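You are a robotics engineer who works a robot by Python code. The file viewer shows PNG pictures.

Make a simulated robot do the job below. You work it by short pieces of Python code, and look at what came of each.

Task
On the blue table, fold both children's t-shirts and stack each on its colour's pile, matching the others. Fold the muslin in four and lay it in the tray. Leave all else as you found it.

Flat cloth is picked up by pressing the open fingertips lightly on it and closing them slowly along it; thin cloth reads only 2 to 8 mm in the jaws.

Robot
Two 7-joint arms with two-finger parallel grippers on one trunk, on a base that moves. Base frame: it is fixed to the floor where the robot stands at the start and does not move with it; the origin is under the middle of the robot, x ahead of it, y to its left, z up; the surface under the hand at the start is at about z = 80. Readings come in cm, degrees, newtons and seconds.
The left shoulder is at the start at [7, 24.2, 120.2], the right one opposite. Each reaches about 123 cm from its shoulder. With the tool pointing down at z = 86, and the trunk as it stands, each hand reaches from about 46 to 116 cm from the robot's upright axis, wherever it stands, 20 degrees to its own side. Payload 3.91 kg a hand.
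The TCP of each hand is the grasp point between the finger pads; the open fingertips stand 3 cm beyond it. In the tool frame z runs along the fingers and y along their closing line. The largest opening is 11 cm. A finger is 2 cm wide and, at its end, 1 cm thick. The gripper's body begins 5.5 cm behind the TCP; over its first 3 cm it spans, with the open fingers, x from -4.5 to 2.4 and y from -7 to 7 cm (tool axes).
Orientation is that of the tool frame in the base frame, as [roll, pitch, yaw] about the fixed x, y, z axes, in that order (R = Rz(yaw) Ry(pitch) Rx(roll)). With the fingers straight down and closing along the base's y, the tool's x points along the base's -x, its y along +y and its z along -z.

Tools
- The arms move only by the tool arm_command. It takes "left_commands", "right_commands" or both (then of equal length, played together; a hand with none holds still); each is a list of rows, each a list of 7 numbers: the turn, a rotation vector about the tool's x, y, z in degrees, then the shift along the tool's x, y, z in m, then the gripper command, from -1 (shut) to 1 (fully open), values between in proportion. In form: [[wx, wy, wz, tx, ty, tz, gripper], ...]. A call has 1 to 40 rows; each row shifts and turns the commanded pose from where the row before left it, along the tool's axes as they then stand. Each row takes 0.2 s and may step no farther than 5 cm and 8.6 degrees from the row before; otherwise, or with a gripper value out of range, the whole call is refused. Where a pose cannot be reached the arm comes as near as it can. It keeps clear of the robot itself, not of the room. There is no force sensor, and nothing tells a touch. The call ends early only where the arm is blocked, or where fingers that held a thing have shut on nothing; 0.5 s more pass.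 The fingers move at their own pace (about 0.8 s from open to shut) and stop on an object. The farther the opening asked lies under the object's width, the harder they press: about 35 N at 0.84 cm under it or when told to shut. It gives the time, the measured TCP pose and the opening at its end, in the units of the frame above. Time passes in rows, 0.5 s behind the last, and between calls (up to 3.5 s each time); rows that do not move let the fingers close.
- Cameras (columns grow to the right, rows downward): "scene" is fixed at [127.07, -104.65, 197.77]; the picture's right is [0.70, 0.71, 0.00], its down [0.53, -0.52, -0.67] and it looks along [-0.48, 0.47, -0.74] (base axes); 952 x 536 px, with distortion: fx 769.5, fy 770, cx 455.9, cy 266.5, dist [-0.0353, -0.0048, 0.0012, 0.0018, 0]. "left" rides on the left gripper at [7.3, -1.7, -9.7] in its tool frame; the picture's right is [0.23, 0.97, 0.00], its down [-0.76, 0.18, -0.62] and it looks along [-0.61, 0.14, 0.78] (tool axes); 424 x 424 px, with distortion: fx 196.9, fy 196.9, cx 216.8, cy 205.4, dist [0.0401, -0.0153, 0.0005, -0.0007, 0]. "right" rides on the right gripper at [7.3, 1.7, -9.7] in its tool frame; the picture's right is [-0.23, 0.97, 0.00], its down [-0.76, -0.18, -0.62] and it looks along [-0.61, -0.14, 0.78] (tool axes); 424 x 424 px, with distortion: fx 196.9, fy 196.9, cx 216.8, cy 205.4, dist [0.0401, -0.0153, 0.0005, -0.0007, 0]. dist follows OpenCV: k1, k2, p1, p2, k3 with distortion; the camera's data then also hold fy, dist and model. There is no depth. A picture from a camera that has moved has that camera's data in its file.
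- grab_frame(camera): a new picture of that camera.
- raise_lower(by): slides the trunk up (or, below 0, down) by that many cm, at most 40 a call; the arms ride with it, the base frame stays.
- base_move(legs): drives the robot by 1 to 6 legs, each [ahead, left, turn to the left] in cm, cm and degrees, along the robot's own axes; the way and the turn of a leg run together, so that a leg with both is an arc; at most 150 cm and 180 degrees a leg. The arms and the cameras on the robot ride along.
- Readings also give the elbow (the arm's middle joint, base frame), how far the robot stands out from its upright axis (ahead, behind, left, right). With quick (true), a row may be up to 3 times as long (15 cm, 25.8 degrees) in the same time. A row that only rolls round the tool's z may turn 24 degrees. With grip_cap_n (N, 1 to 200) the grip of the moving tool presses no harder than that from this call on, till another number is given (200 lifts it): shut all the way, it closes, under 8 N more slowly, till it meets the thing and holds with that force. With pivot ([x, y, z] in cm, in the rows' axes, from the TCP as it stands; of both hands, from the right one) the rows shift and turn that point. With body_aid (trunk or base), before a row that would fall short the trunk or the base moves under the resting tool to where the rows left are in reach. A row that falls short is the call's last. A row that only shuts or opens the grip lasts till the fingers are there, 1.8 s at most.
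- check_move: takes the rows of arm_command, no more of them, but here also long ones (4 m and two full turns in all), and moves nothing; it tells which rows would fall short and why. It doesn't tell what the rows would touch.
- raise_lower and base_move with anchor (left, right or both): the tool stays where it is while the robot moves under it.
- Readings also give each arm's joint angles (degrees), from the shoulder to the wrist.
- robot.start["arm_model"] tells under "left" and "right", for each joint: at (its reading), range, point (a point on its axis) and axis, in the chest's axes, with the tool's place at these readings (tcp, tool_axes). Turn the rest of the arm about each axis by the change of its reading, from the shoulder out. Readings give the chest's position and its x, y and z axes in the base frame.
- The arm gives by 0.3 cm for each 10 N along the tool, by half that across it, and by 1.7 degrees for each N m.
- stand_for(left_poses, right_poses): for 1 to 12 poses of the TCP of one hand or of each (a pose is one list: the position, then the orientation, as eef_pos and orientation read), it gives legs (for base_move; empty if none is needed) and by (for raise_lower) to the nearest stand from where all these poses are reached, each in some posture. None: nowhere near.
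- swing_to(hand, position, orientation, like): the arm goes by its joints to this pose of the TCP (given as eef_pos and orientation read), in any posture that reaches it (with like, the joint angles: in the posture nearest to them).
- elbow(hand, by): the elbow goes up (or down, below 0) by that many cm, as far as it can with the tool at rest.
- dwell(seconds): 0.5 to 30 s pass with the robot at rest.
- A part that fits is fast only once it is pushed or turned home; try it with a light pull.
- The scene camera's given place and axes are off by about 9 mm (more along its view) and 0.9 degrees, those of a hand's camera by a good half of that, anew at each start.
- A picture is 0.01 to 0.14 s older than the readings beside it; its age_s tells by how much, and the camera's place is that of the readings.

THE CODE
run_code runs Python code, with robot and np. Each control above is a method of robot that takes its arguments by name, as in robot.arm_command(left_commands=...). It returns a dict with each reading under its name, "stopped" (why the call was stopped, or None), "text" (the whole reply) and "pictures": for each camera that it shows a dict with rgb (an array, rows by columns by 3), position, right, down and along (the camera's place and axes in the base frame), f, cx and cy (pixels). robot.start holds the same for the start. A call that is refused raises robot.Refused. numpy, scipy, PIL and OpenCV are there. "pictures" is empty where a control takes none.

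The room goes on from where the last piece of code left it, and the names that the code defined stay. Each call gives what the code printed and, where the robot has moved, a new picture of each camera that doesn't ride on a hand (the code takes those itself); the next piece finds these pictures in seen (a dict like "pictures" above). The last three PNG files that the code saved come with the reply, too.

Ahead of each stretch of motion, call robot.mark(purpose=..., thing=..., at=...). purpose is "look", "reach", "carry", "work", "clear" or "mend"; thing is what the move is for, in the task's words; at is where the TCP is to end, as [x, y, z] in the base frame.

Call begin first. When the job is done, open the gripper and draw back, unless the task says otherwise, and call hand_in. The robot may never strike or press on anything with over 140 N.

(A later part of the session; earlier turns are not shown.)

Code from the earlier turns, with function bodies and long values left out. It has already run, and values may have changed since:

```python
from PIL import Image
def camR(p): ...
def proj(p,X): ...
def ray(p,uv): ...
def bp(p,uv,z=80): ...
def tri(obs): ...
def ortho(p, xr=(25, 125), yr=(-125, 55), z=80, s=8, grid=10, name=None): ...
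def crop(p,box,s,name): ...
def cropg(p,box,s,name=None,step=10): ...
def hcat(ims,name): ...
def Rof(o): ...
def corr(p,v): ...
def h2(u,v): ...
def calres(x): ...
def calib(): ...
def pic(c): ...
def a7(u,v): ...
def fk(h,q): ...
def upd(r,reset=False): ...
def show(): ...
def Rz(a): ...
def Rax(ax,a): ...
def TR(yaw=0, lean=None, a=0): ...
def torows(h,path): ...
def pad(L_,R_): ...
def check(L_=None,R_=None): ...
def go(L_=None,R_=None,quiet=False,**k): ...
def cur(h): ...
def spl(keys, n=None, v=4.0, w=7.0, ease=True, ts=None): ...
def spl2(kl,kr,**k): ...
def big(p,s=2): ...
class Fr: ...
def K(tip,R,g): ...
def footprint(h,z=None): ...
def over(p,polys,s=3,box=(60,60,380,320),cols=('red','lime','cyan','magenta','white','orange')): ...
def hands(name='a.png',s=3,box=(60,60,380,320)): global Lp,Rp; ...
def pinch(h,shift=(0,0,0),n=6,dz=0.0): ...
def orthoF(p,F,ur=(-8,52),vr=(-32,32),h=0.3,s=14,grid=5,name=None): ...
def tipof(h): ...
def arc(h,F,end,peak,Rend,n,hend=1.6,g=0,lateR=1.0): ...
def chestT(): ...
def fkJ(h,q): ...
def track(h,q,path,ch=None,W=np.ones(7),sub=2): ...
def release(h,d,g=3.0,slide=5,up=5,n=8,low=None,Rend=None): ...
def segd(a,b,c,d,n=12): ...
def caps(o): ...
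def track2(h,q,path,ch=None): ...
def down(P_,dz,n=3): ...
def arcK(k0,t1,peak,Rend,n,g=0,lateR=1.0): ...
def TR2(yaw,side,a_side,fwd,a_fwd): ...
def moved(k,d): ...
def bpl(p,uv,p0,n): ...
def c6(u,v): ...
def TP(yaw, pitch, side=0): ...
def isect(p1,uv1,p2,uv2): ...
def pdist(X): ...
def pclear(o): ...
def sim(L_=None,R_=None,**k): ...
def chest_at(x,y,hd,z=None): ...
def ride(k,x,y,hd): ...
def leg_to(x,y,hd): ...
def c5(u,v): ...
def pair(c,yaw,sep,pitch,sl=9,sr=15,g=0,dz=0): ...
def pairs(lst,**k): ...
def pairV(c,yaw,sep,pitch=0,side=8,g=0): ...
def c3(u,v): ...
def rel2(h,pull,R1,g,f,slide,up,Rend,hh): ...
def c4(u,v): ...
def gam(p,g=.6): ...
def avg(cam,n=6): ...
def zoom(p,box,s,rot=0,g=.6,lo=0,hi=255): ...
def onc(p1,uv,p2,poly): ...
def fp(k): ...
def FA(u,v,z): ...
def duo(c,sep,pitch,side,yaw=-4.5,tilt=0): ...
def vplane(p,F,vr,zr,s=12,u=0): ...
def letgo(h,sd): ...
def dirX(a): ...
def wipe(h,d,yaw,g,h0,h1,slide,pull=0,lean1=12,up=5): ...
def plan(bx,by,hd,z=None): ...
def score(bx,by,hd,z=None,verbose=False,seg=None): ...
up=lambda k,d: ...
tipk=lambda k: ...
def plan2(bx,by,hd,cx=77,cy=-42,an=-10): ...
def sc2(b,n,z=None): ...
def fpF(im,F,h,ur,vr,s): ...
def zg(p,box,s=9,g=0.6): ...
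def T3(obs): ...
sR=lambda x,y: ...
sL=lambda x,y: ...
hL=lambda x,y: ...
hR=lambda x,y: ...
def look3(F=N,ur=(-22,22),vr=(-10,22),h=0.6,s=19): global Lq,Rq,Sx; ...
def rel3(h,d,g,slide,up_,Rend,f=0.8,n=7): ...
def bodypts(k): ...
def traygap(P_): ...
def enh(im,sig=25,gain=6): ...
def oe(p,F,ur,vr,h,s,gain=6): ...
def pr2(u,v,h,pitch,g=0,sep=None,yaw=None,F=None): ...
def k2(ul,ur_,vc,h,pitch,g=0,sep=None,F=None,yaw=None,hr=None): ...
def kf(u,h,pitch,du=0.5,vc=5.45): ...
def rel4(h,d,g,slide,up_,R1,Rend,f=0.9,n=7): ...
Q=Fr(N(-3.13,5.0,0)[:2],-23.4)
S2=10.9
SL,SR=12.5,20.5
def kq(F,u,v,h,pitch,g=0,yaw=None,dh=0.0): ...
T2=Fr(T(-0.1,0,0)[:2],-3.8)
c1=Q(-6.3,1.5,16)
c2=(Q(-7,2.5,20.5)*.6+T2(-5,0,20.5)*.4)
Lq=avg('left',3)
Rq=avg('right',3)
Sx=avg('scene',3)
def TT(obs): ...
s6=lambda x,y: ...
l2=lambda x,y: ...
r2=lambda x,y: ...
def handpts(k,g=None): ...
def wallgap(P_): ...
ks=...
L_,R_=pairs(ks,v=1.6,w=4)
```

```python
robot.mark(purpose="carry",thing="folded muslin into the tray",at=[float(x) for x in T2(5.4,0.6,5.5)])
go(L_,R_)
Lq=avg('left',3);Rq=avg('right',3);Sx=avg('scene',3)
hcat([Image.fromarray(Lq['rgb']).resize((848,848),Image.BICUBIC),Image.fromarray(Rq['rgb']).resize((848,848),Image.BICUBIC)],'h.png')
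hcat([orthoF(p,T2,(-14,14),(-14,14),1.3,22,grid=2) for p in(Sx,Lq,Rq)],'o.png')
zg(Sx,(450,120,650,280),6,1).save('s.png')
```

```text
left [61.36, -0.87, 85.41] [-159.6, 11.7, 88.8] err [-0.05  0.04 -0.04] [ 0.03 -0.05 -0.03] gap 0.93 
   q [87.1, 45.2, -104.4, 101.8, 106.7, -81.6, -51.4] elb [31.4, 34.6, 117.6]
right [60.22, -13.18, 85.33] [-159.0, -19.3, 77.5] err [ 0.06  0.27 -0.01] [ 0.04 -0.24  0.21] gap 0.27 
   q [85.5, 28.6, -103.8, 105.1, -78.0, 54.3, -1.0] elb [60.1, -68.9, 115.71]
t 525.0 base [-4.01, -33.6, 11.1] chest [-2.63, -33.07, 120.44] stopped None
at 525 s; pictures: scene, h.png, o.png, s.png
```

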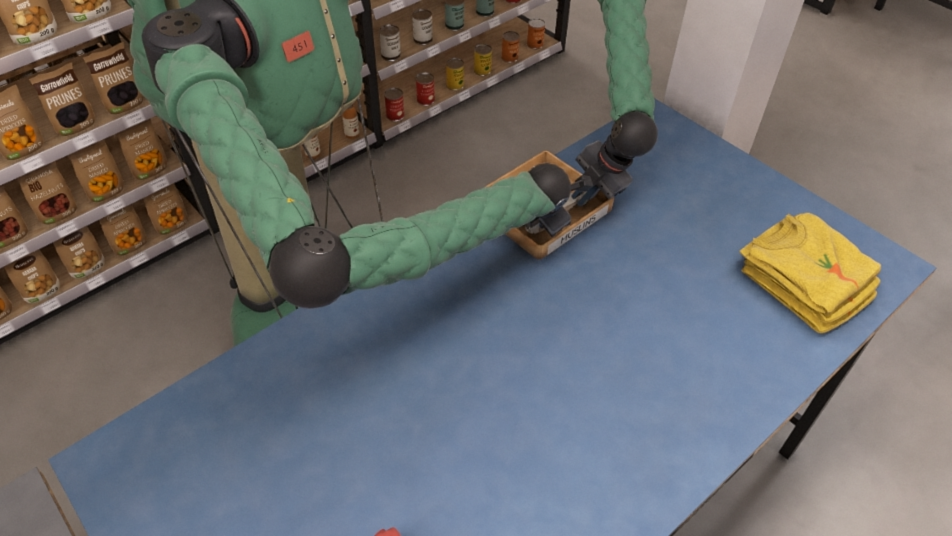

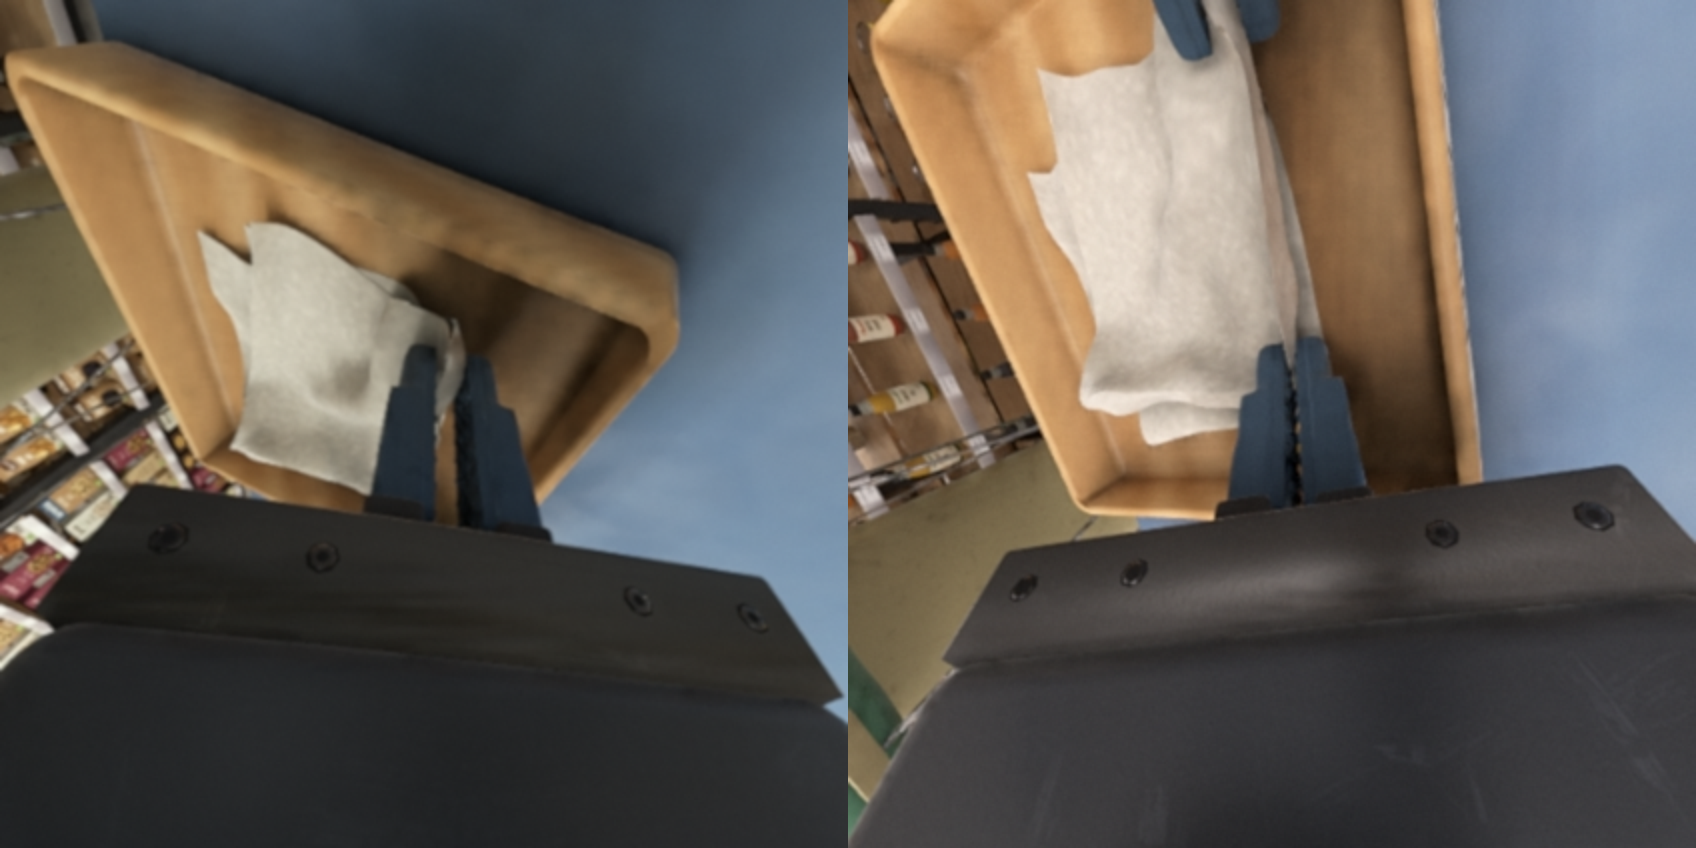

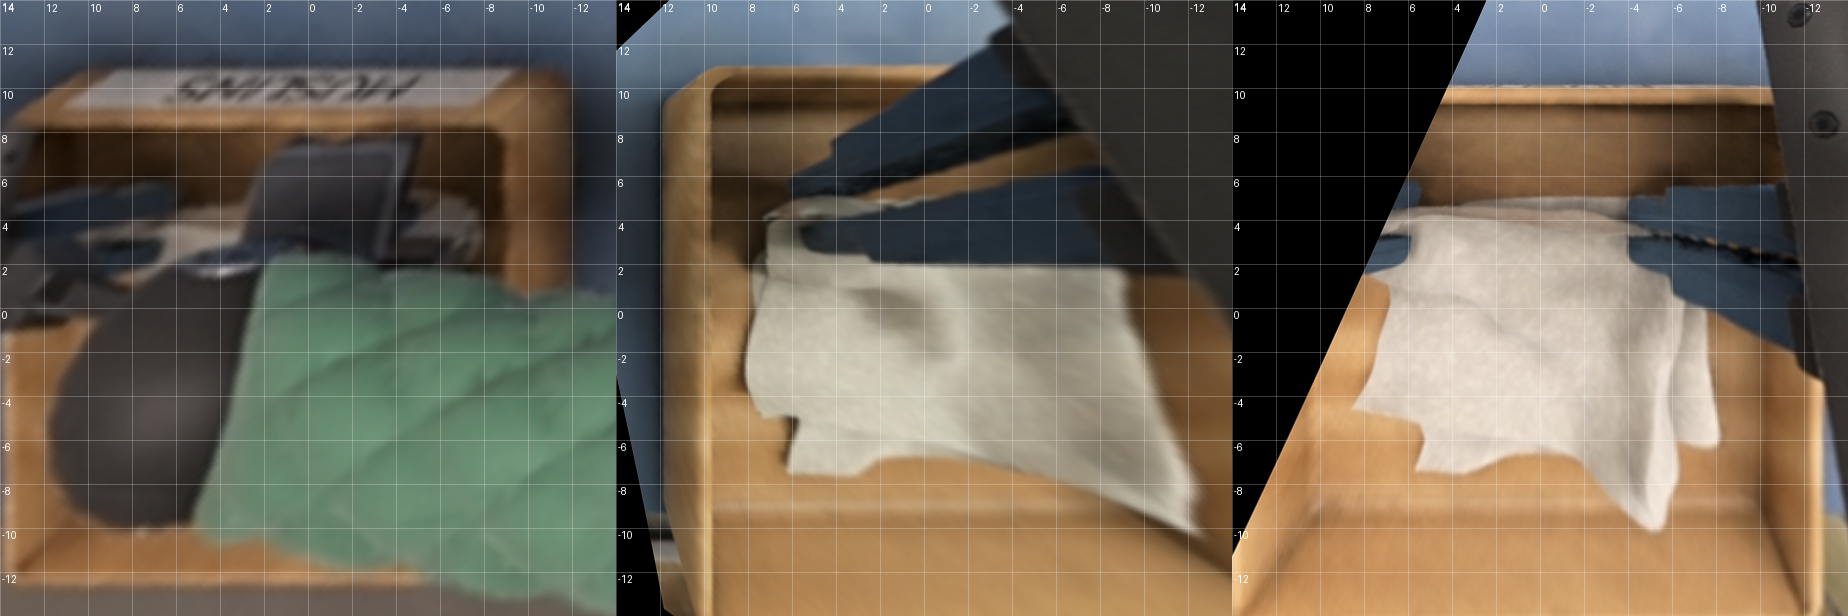

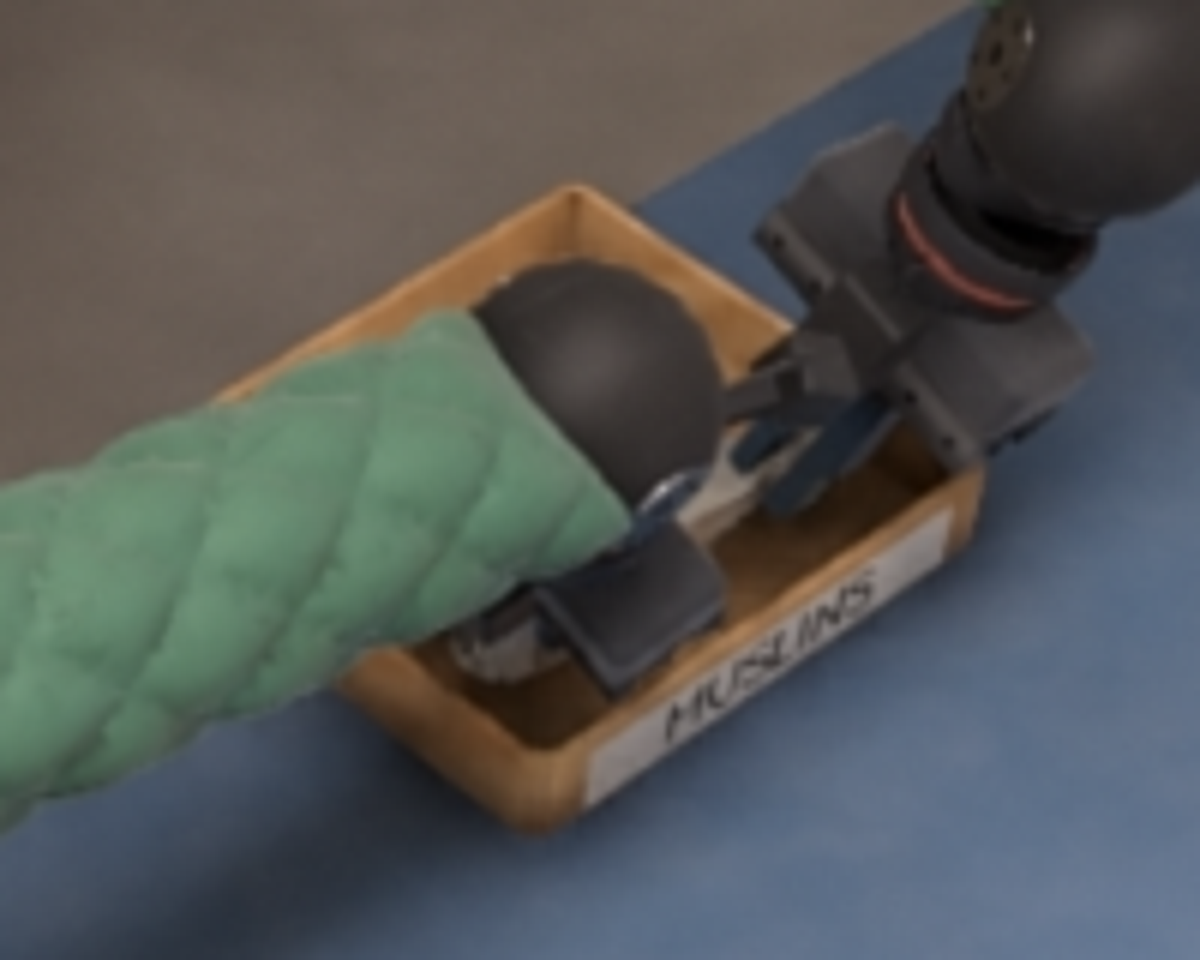

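```python
Lq=avg('left',8);Rq=avg('right',8)
zg(Lq,(85,95,255,260),7,1).save('l.png'); zg(Rq,(75,15,260,235),5,1.6).save('r.png')
print('top right corner',TT([(Lq,l2(230,447)),(Rq,r2(1081,403))]))
print('inner left corner',TT([(Lq,l2(199,230)),(Rq,r2(1029,173))]))
print('top left corner',TT([(Lq,l2(246,225)),(Rq,r2(1039,69))]))
print(T2.inv(Lq['position']),Lq['position'][2]-80,T2.inv(Rq['position']),Rq['position'][2]-80)
```

```text
top right corner (array([-5.7, -4.6]), np.float64(4.5), array([0.03, 0.03]))
inner left corner (array([-7.9,  5.9]), np.float64(0.8), array([0.04, 0.04]))
top left corner (array([-3.9,  8.1]), np.float64(2.1), array([0.16, 0.16]))
[ 6.53 16.09] 13.271932584452728 [10.54 -2.03] 15.967234361448504
at 525 s; pictures: l.png, r.png
```

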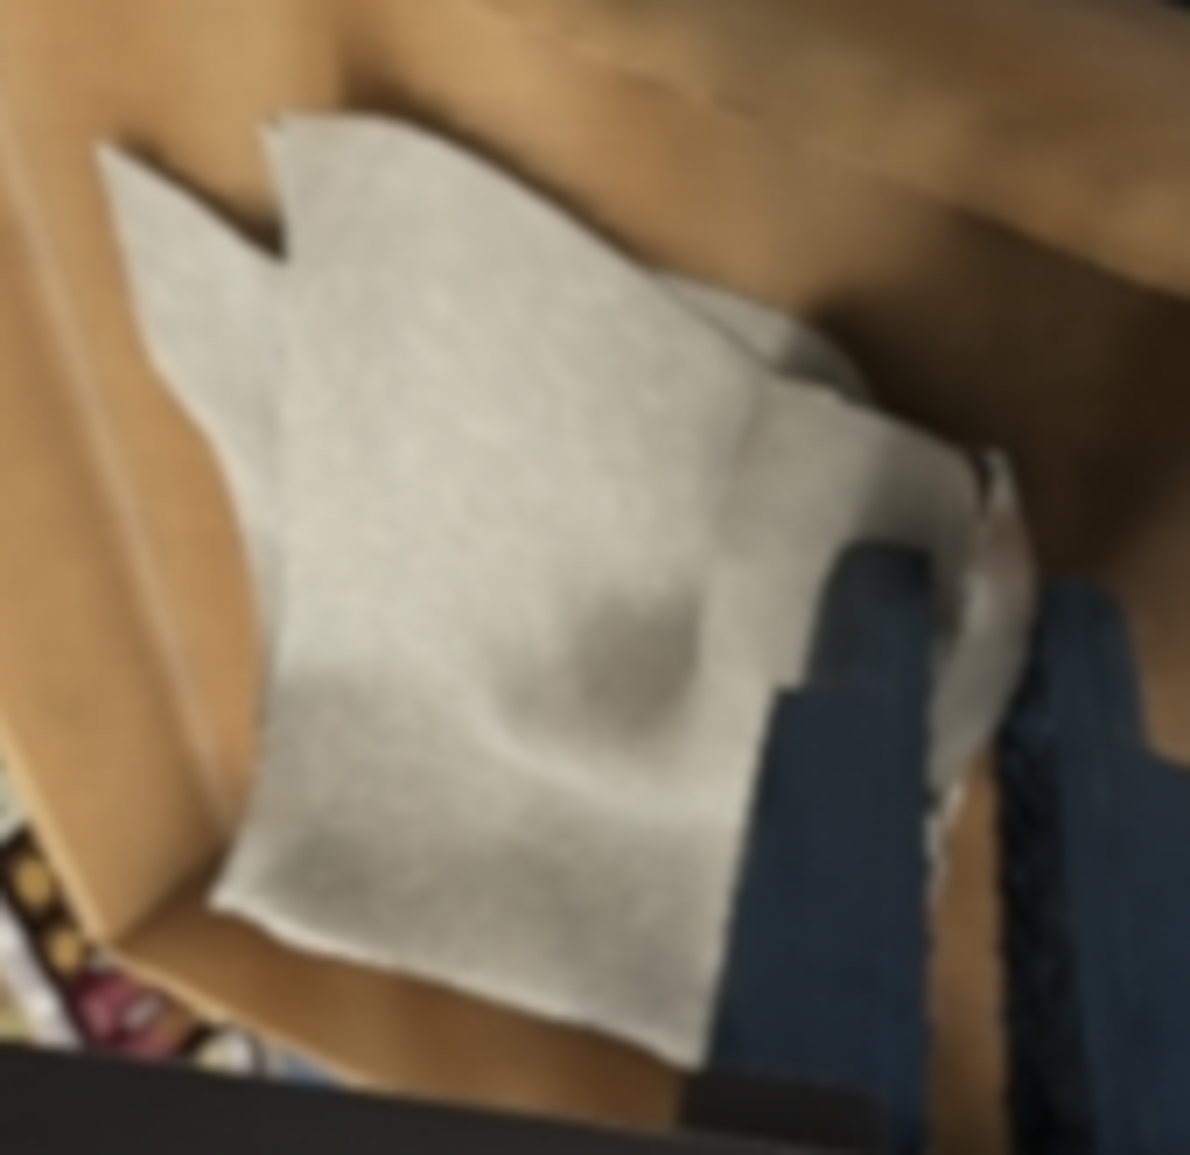

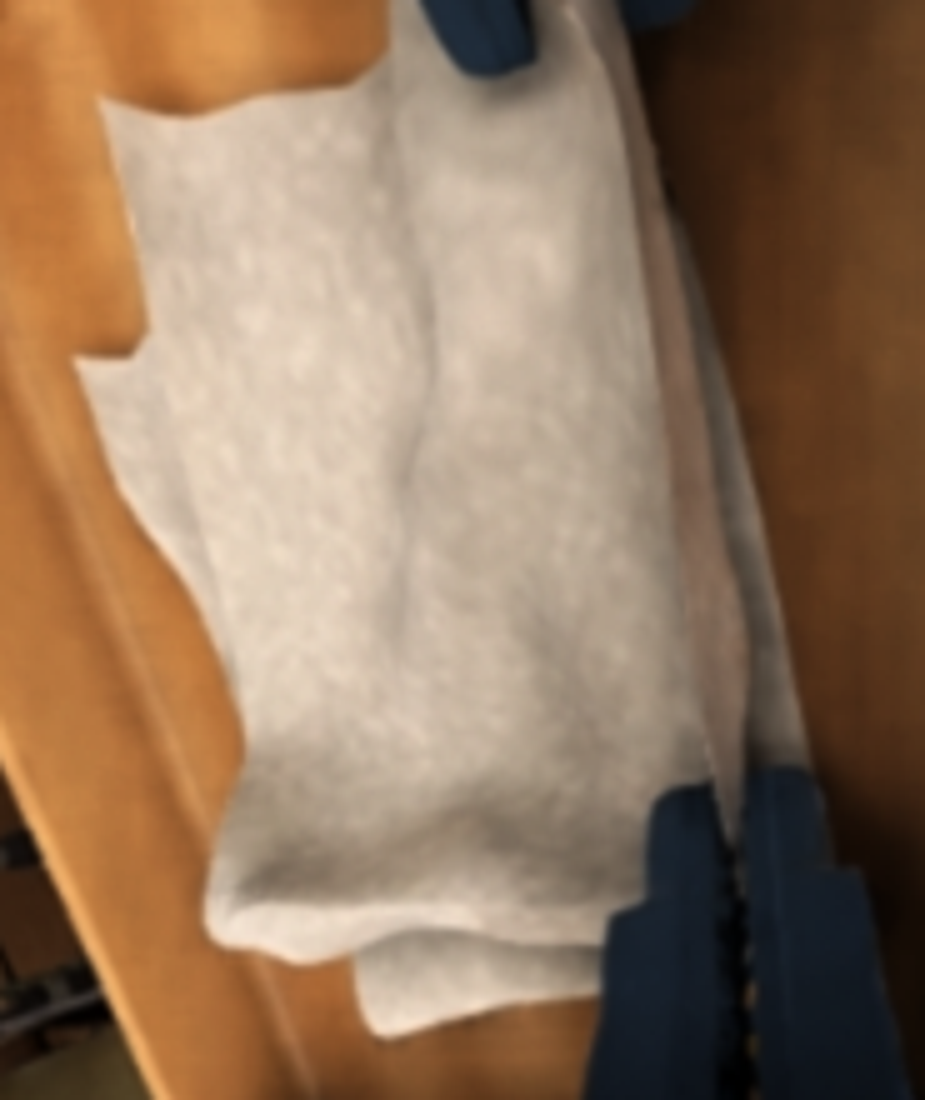

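```python
ks=[pair(T2(u,0.6,h),-5.5,S2,pt,SL,SR) for u,h,pt in[(5.5,3.1,12),(6.1,2.5,4)]]
L_,R_=pairs(ks,n=6); sim(L_,R_); print(wallgap(L_),wallgap(R_))
if min(wallgap(L_)[0],wallgap(R_)[0])>=0.9:
    go(L_,R_)
    Lq=avg('left',4);Rq=avg('right',4);Sx=avg('scene',2)
    hcat([Image.fromarray(Lq['rgb']).resize((848,848),Image.BICUBIC),Image.fromarray(Rq['rgb']).resize((848,848),Image.BICUBIC)],'h.png')
    hcat([orthoF(p,T2,(-14,14),(-14,14),1.0,26,grid=2) for p in(Lq,Rq)],'o.png')
```

```text
min clearance 3.2 (parts 2,4) at row 1
L elbow min z 117.0 at [ 32.    34.72 116.98] end [ 29.35  36.68 117.01] miss 0.0 
   qmin [  87.   44. -104.  101.   95.  -81.  -52.] qmax [  87.   48. -104.  106.  106.  -70.  -50.] qend [  87.   48. -104.  106.   95.  -70.  -50.]
R elbow min z 115.8 at [ 60.08 -68.57 115.78] end [ 60.5  -67.65 119.04] miss 0.0 
   qmin [  85.   28. -109.  104.  -96.   51.   -2.] qmax [  90.   29. -104.  109.  -78.   54.    9.] qend [  90.   28. -109.  109.  -96.   51.    9.]
pillar clearance 14.9 at row 0
(np.float64(1.1), 5) (np.float64(1.5), 5)
left [62.21, -0.94, 85.31] [-175.6, 12.3, 85.2] err [-0.1   0.01 -0.11] [ 0.19  0.28 -0.25] gap 0.95 
   q [86.5, 48.9, -103.0, 107.7, 94.9, -70.6, -49.8] elb [28.5, 36.6, 117.3]
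right [61.14, -13.19, 85.33] [-175.7, -20.7, 83.2] err [0.04 0.3  0.03] [ 0.25 -0.    0.2 ] gap 0.27 
   q [89.6, 27.7, -108.3, 109.6, -96.8, 51.4, 9.9] elb [60.5, -68.1, 119.0]
t 526.5 base [-4.01, -33.6, 11.1] chest [-2.72, -33.03, 120.41] stopped None
at 527 s; pictures: scene, h.png, o.png
```

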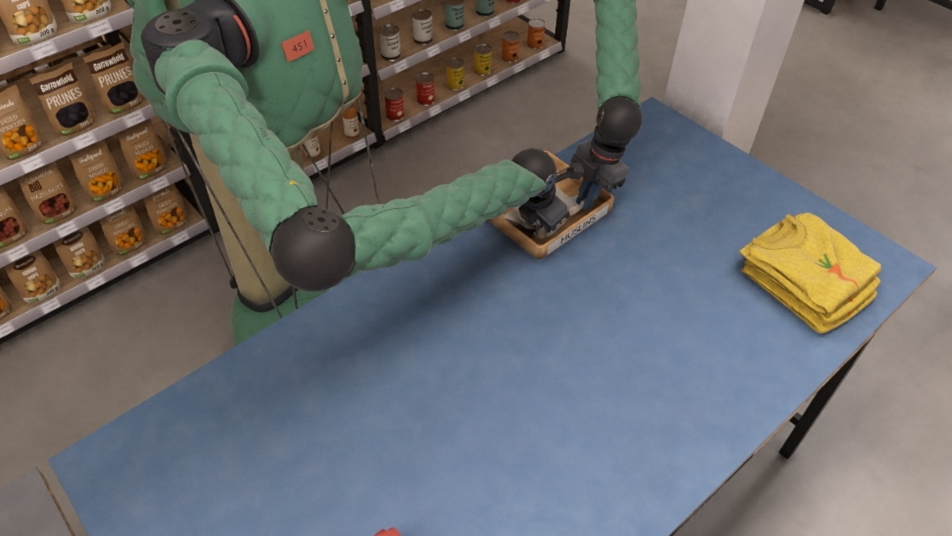

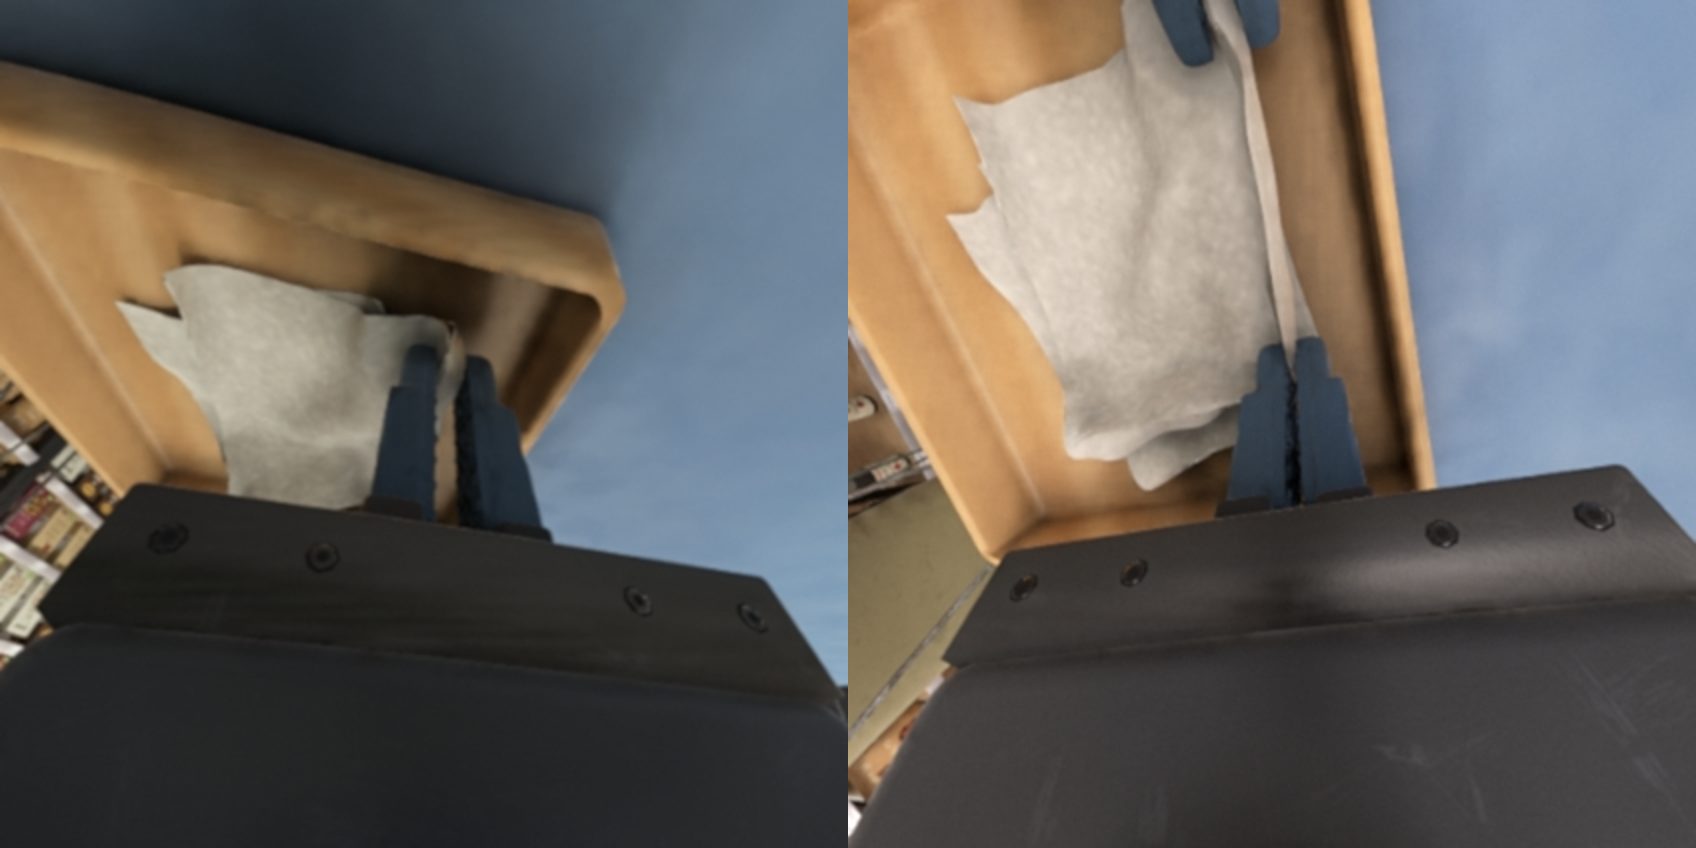

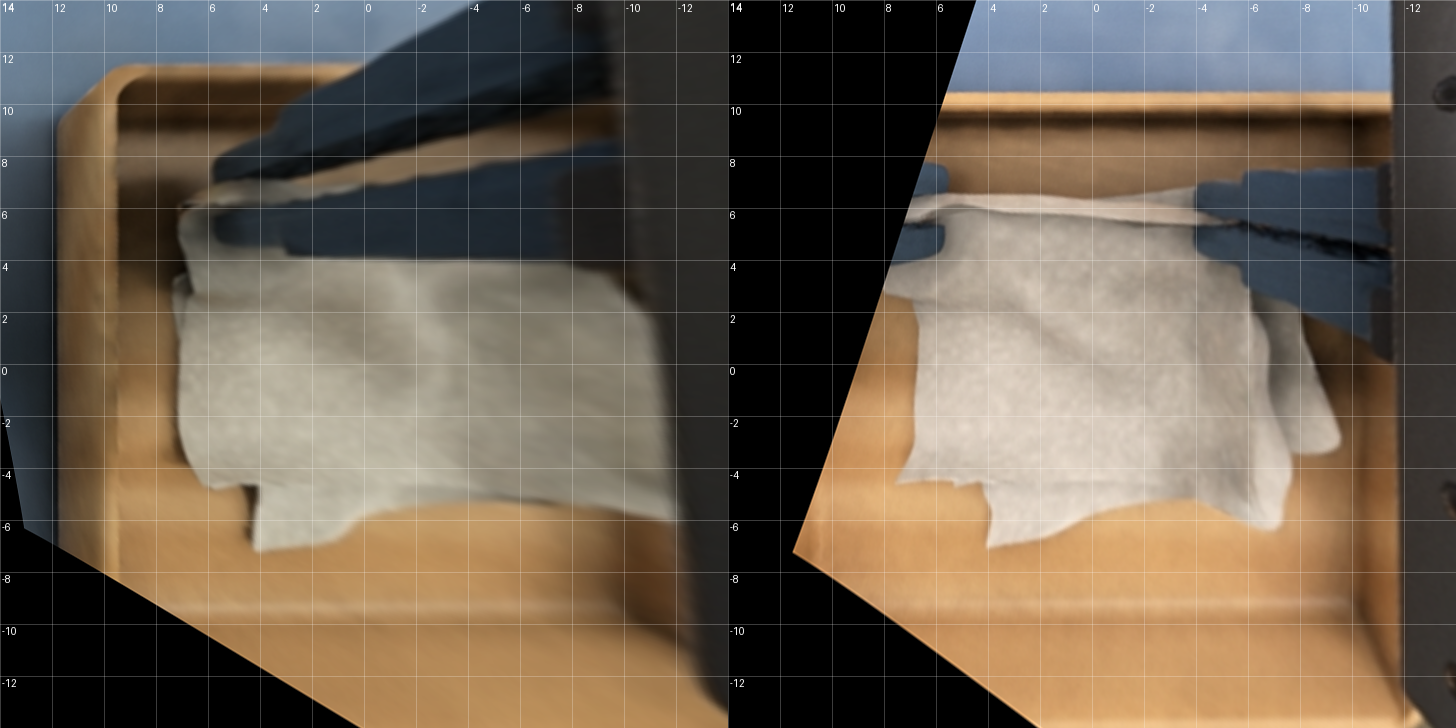

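```python
Lq=avg('left',10);Rq=avg('right',10);Sx=avg('scene',12)
zg(Sx,(485,180,585,260),12,1).save('s.png')
zg(Rq,(85,150,235,265),9,1.5).save('r.png'); zg(Lq,(50,115,240,260),7,1.1).save('l.png')
print(T2.inv(Lq['position']),Lq['position'][2]-80,T2.inv(Rq['position']),Rq['position'][2]-80)
```

```text
[ 5.23 16.14] 13.081993876838283 [ 8.35 -1.93] 17.00438569713566
at 527 s; pictures: s.png, r.png, l.png
```

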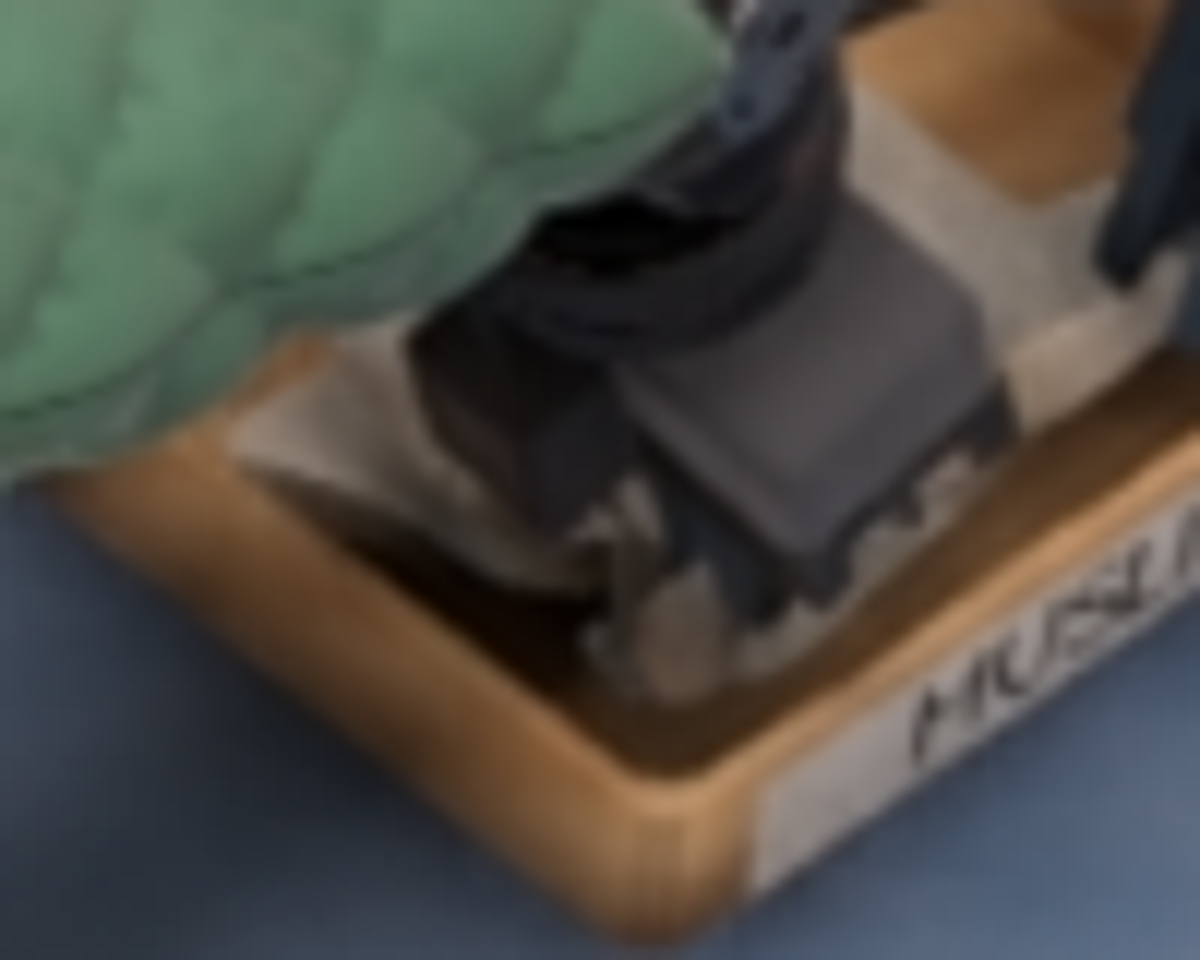

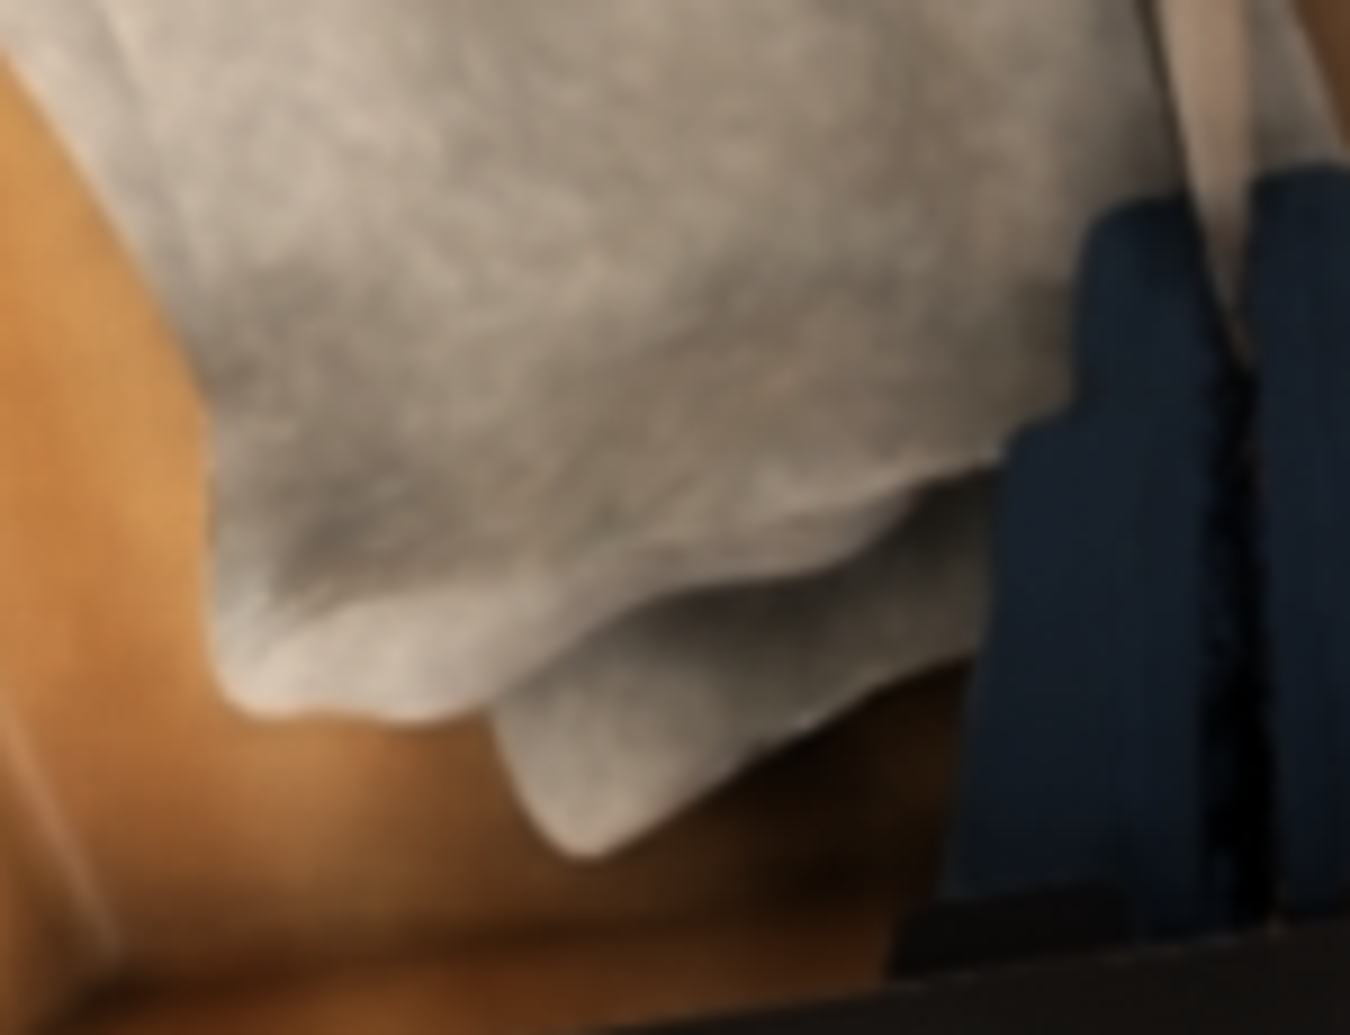

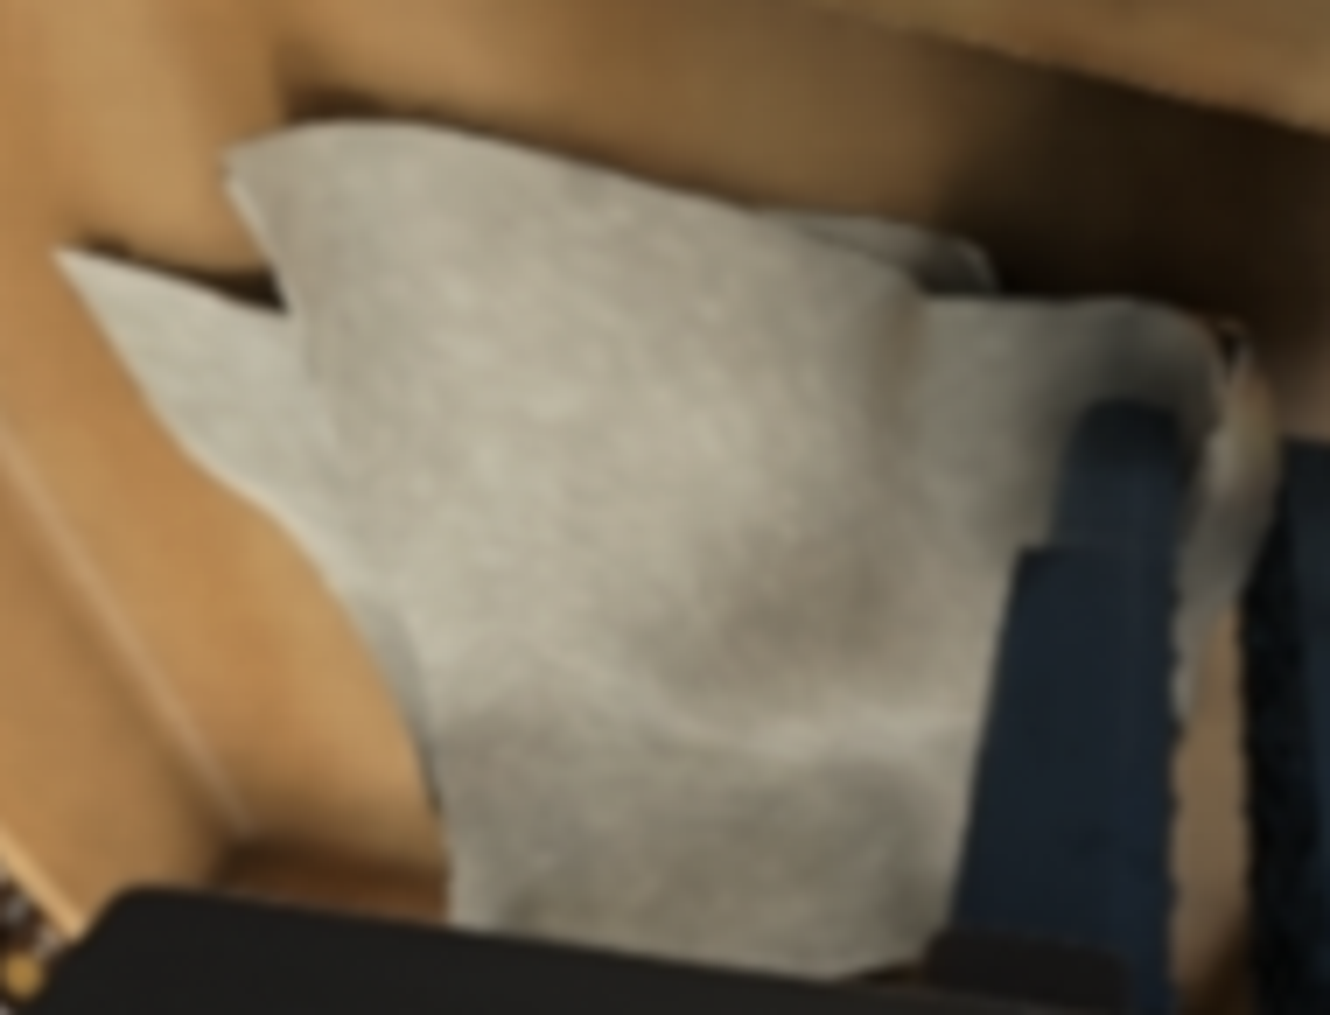

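```python
s12=lambda x,y:(485+x/12-.5,180+y/12-.5); r9=lambda x,y:(85+x/9-.5,150+y/9-.5)
print('bottom right corner',TT([(Sx,s12(232,445)),(Rq,r9(585,855))]))
for s in[(400,505),(450,550),(520,588)]:
    print(s,[ (r_,TT([(Sx,s12(*s)),(Rq,r9(*r_))])) for r_ in[(760,755),(860,695),(970,655)]])
for nm,s in[('far bunch',(670,700)),('bunch2',(590,640))]: print(nm,[(h,np.round(T2.inv(bp(Sx,s12(*s),80+h)),1)) for h in(0.7,2,3.5)])
print('top right',[(h,np.round(T2.inv(bp(Rq,r9(235,705),80+h)),1)) for h in(2,3,4.5)])
```

```text
bottom right corner (array([-2.3, -9.1]), np.float64(1.9), array([0.05, 0.05]))
(400, 505) [((760, 755), (array([ 0.5, -8.1]), np.float64(2.3), array([0.3, 0.3]))), ((860, 695), (array([ 0.9, -7.9]), np.float64(1.9), array([0.24, 0.24]))), ((970, 655), (array([ 1.5, -7.9]), np.float64(1.9), array([0.8, 0.8])))]
(450, 550) [((760, 755), (array([ 1.1, -7.9]), np.float64(2.2), array([0.88, 0.88]))), ((860, 695), (array([ 1.5, -7.8]), np.float64(1.8), array([0.34, 0.34]))), ((970, 655), (array([ 2.1, -7.8]), np.float64(1.7), array([0.21, 0.21])))]
(520, 588) [((760, 755), (array([ 2. , -7.6]), np.float64(2.5), array([1.52, 1.52]))), ((860, 695), (array([ 2.3, -7.5]), np.float64(2.0), array([1., 1.]))), ((970, 655), (array([ 2.8, -7.5]), np.float64(1.8), array([0.46, 0.46])))]
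far bunch [(0.7, array([ 6.3, -6.7])), (2, array([ 7.1, -7.7])), (3.5, array([ 8. , -8.8]))]
bunch2 [(0.7, array([ 4.4, -6.8])), (2, array([ 5.2, -7.7])), (3.5, array([ 6.1, -8.8]))]
top right [(2, array([-5.4, -6.8])), (3, array([-4.5, -6.5])), (4.5, array([-3.1, -6. ]))]
at 527 s; pictures: none, as the robot has not moved
```

```python
kk=[(4.5,7.5,6),(-1.5,14.8,9),(-8,18.8,11),(-12.3,17.6,13),(-12.2,14.9,15),(-8.5,13.0,19),(-3.8,9.8,24),(1.0,6.2,28),(3.9,3.6,30)]
ks=[pair(T2(u,0.95,h),-5.0,S2,pt,SL,SR) for u,h,pt in kk]
L_,R_=pairs(ks,v=2.0,w=4); print(len(L_)); sim(L_,R_); check(L_,R_); print(wallgap(L_),wallgap(R_))
for u,h,pt in[(3.9,3.6,30),(4.5,3.2,30),(4.5,3.2,25),(5,3,20),(4.2,3.2,35)]:
    a,b=pair(T2(u,0.95,h),-5.0,S2,pt,SL,SR); print(u,h,pt,wallgap([a])[0],wallgap([b])[0])
```

```text
31
min clearance 3.2 (parts 2,4) at row 6
L elbow min z 116.6 at [ 33.85  33.12 116.58] end [ 33.85  33.12 116.58] miss 0.0 
   qmin [  86.   42. -105.   95.   95.  -90.  -52.] qmax [ 97.  62. -99. 128. 114. -71. -40.] qend [  86.   42. -105.   95.  114.  -90.  -52.]
R elbow min z 112.7 at [ 59.64 -68.48 112.74] end [ 59.64 -68.48 112.74] miss 0.0 
   qmin [  81.   26. -108.  100.  -96.   51.   -8.] qmax [  99.   29. -100.  127.  -66.   60.   27.] qend [  81.   29. -100.  100.  -66.   60.   -8.]
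pillar clearance 14.4 at row 30
left 31 rows; max step 0.023 1.8
right 31 rows; max step 0.023 1.8
every row is in reach
(np.float64(1.2), 0) (np.float64(1.5), 0)
3.9 3.6 30 2.3 2.6
4.5 3.2 30 1.6 1.8
4.5 3.2 25 1.9 2.1
5 3 20 1.7 1.9
4.2 3.2 35 1.5 1.7
at 527 s; pictures: scene
```

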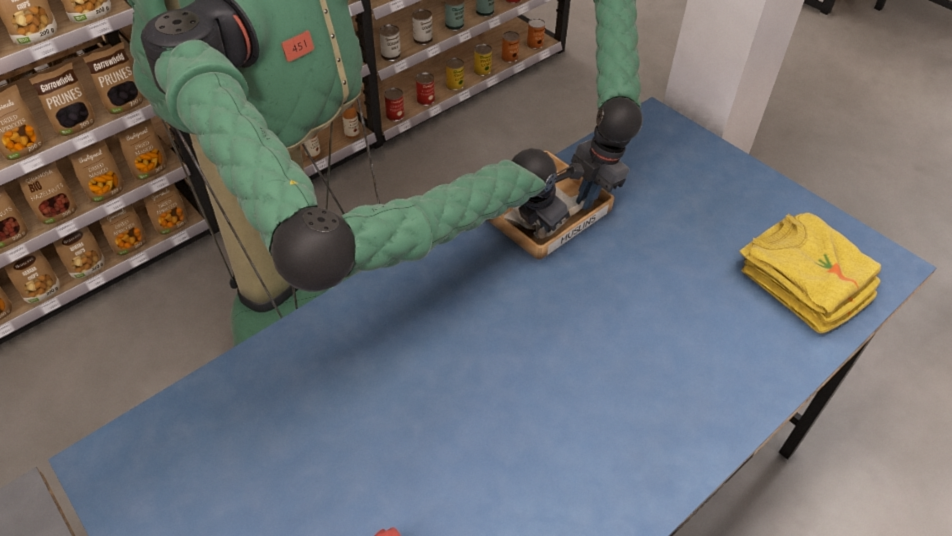

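```python
robot.mark(purpose="mend",thing="lay the folded muslin flat in the tray",at=[float(x) for x in T2(5.4,0.95,6.2)])
L_,R_=pairs(ks[:4],v=2.1,w=4); print(len(L_))
go(L_,R_)
Lq=avg('left',3);Rq=avg('right',3);Sx=avg('scene',3)
hcat([Image.fromarray(Lq['rgb']).resize((848,848),Image.BICUBIC),Image.fromarray(Rq['rgb']).resize((848,848),Image.BICUBIC)],'h.png')
zg(Sx,(440,90,640,270),6,1).save('s.png')
hcat([orthoF(p,T2,(-20,4),(-14,14),4,26,grid=2) for p in(Lq,Rq)],'o.png')
```

```text
16
left [44.33, 0.63, 100.38] [-166.6, 12.4, 88.1] err [-0.05  0.04 -0.07] [-0.22  0.1   0.22] gap 0.93 
   q [97.8, 63.2, -100.8, 129.8, 108.0, -83.3, -40.1] elb [16.5, 42.7, 123.5]
right [43.21, -11.81, 100.23] [-166.3, -19.9, 80.5] err [-0.04  0.15 -0.11] [-0.07 -0.13  0.26] gap 0.27 
   q [98.6, 25.6, -101.2, 127.4, -86.9, 55.4, 28.3] elb [60.4, -66.2, 127.2]
t 530.8 base [-4.01, -33.6, 11.1] chest [-2.87, -32.99, 120.38] stopped None
at 531 s; pictures: scene, h.png, s.png, o.png
```

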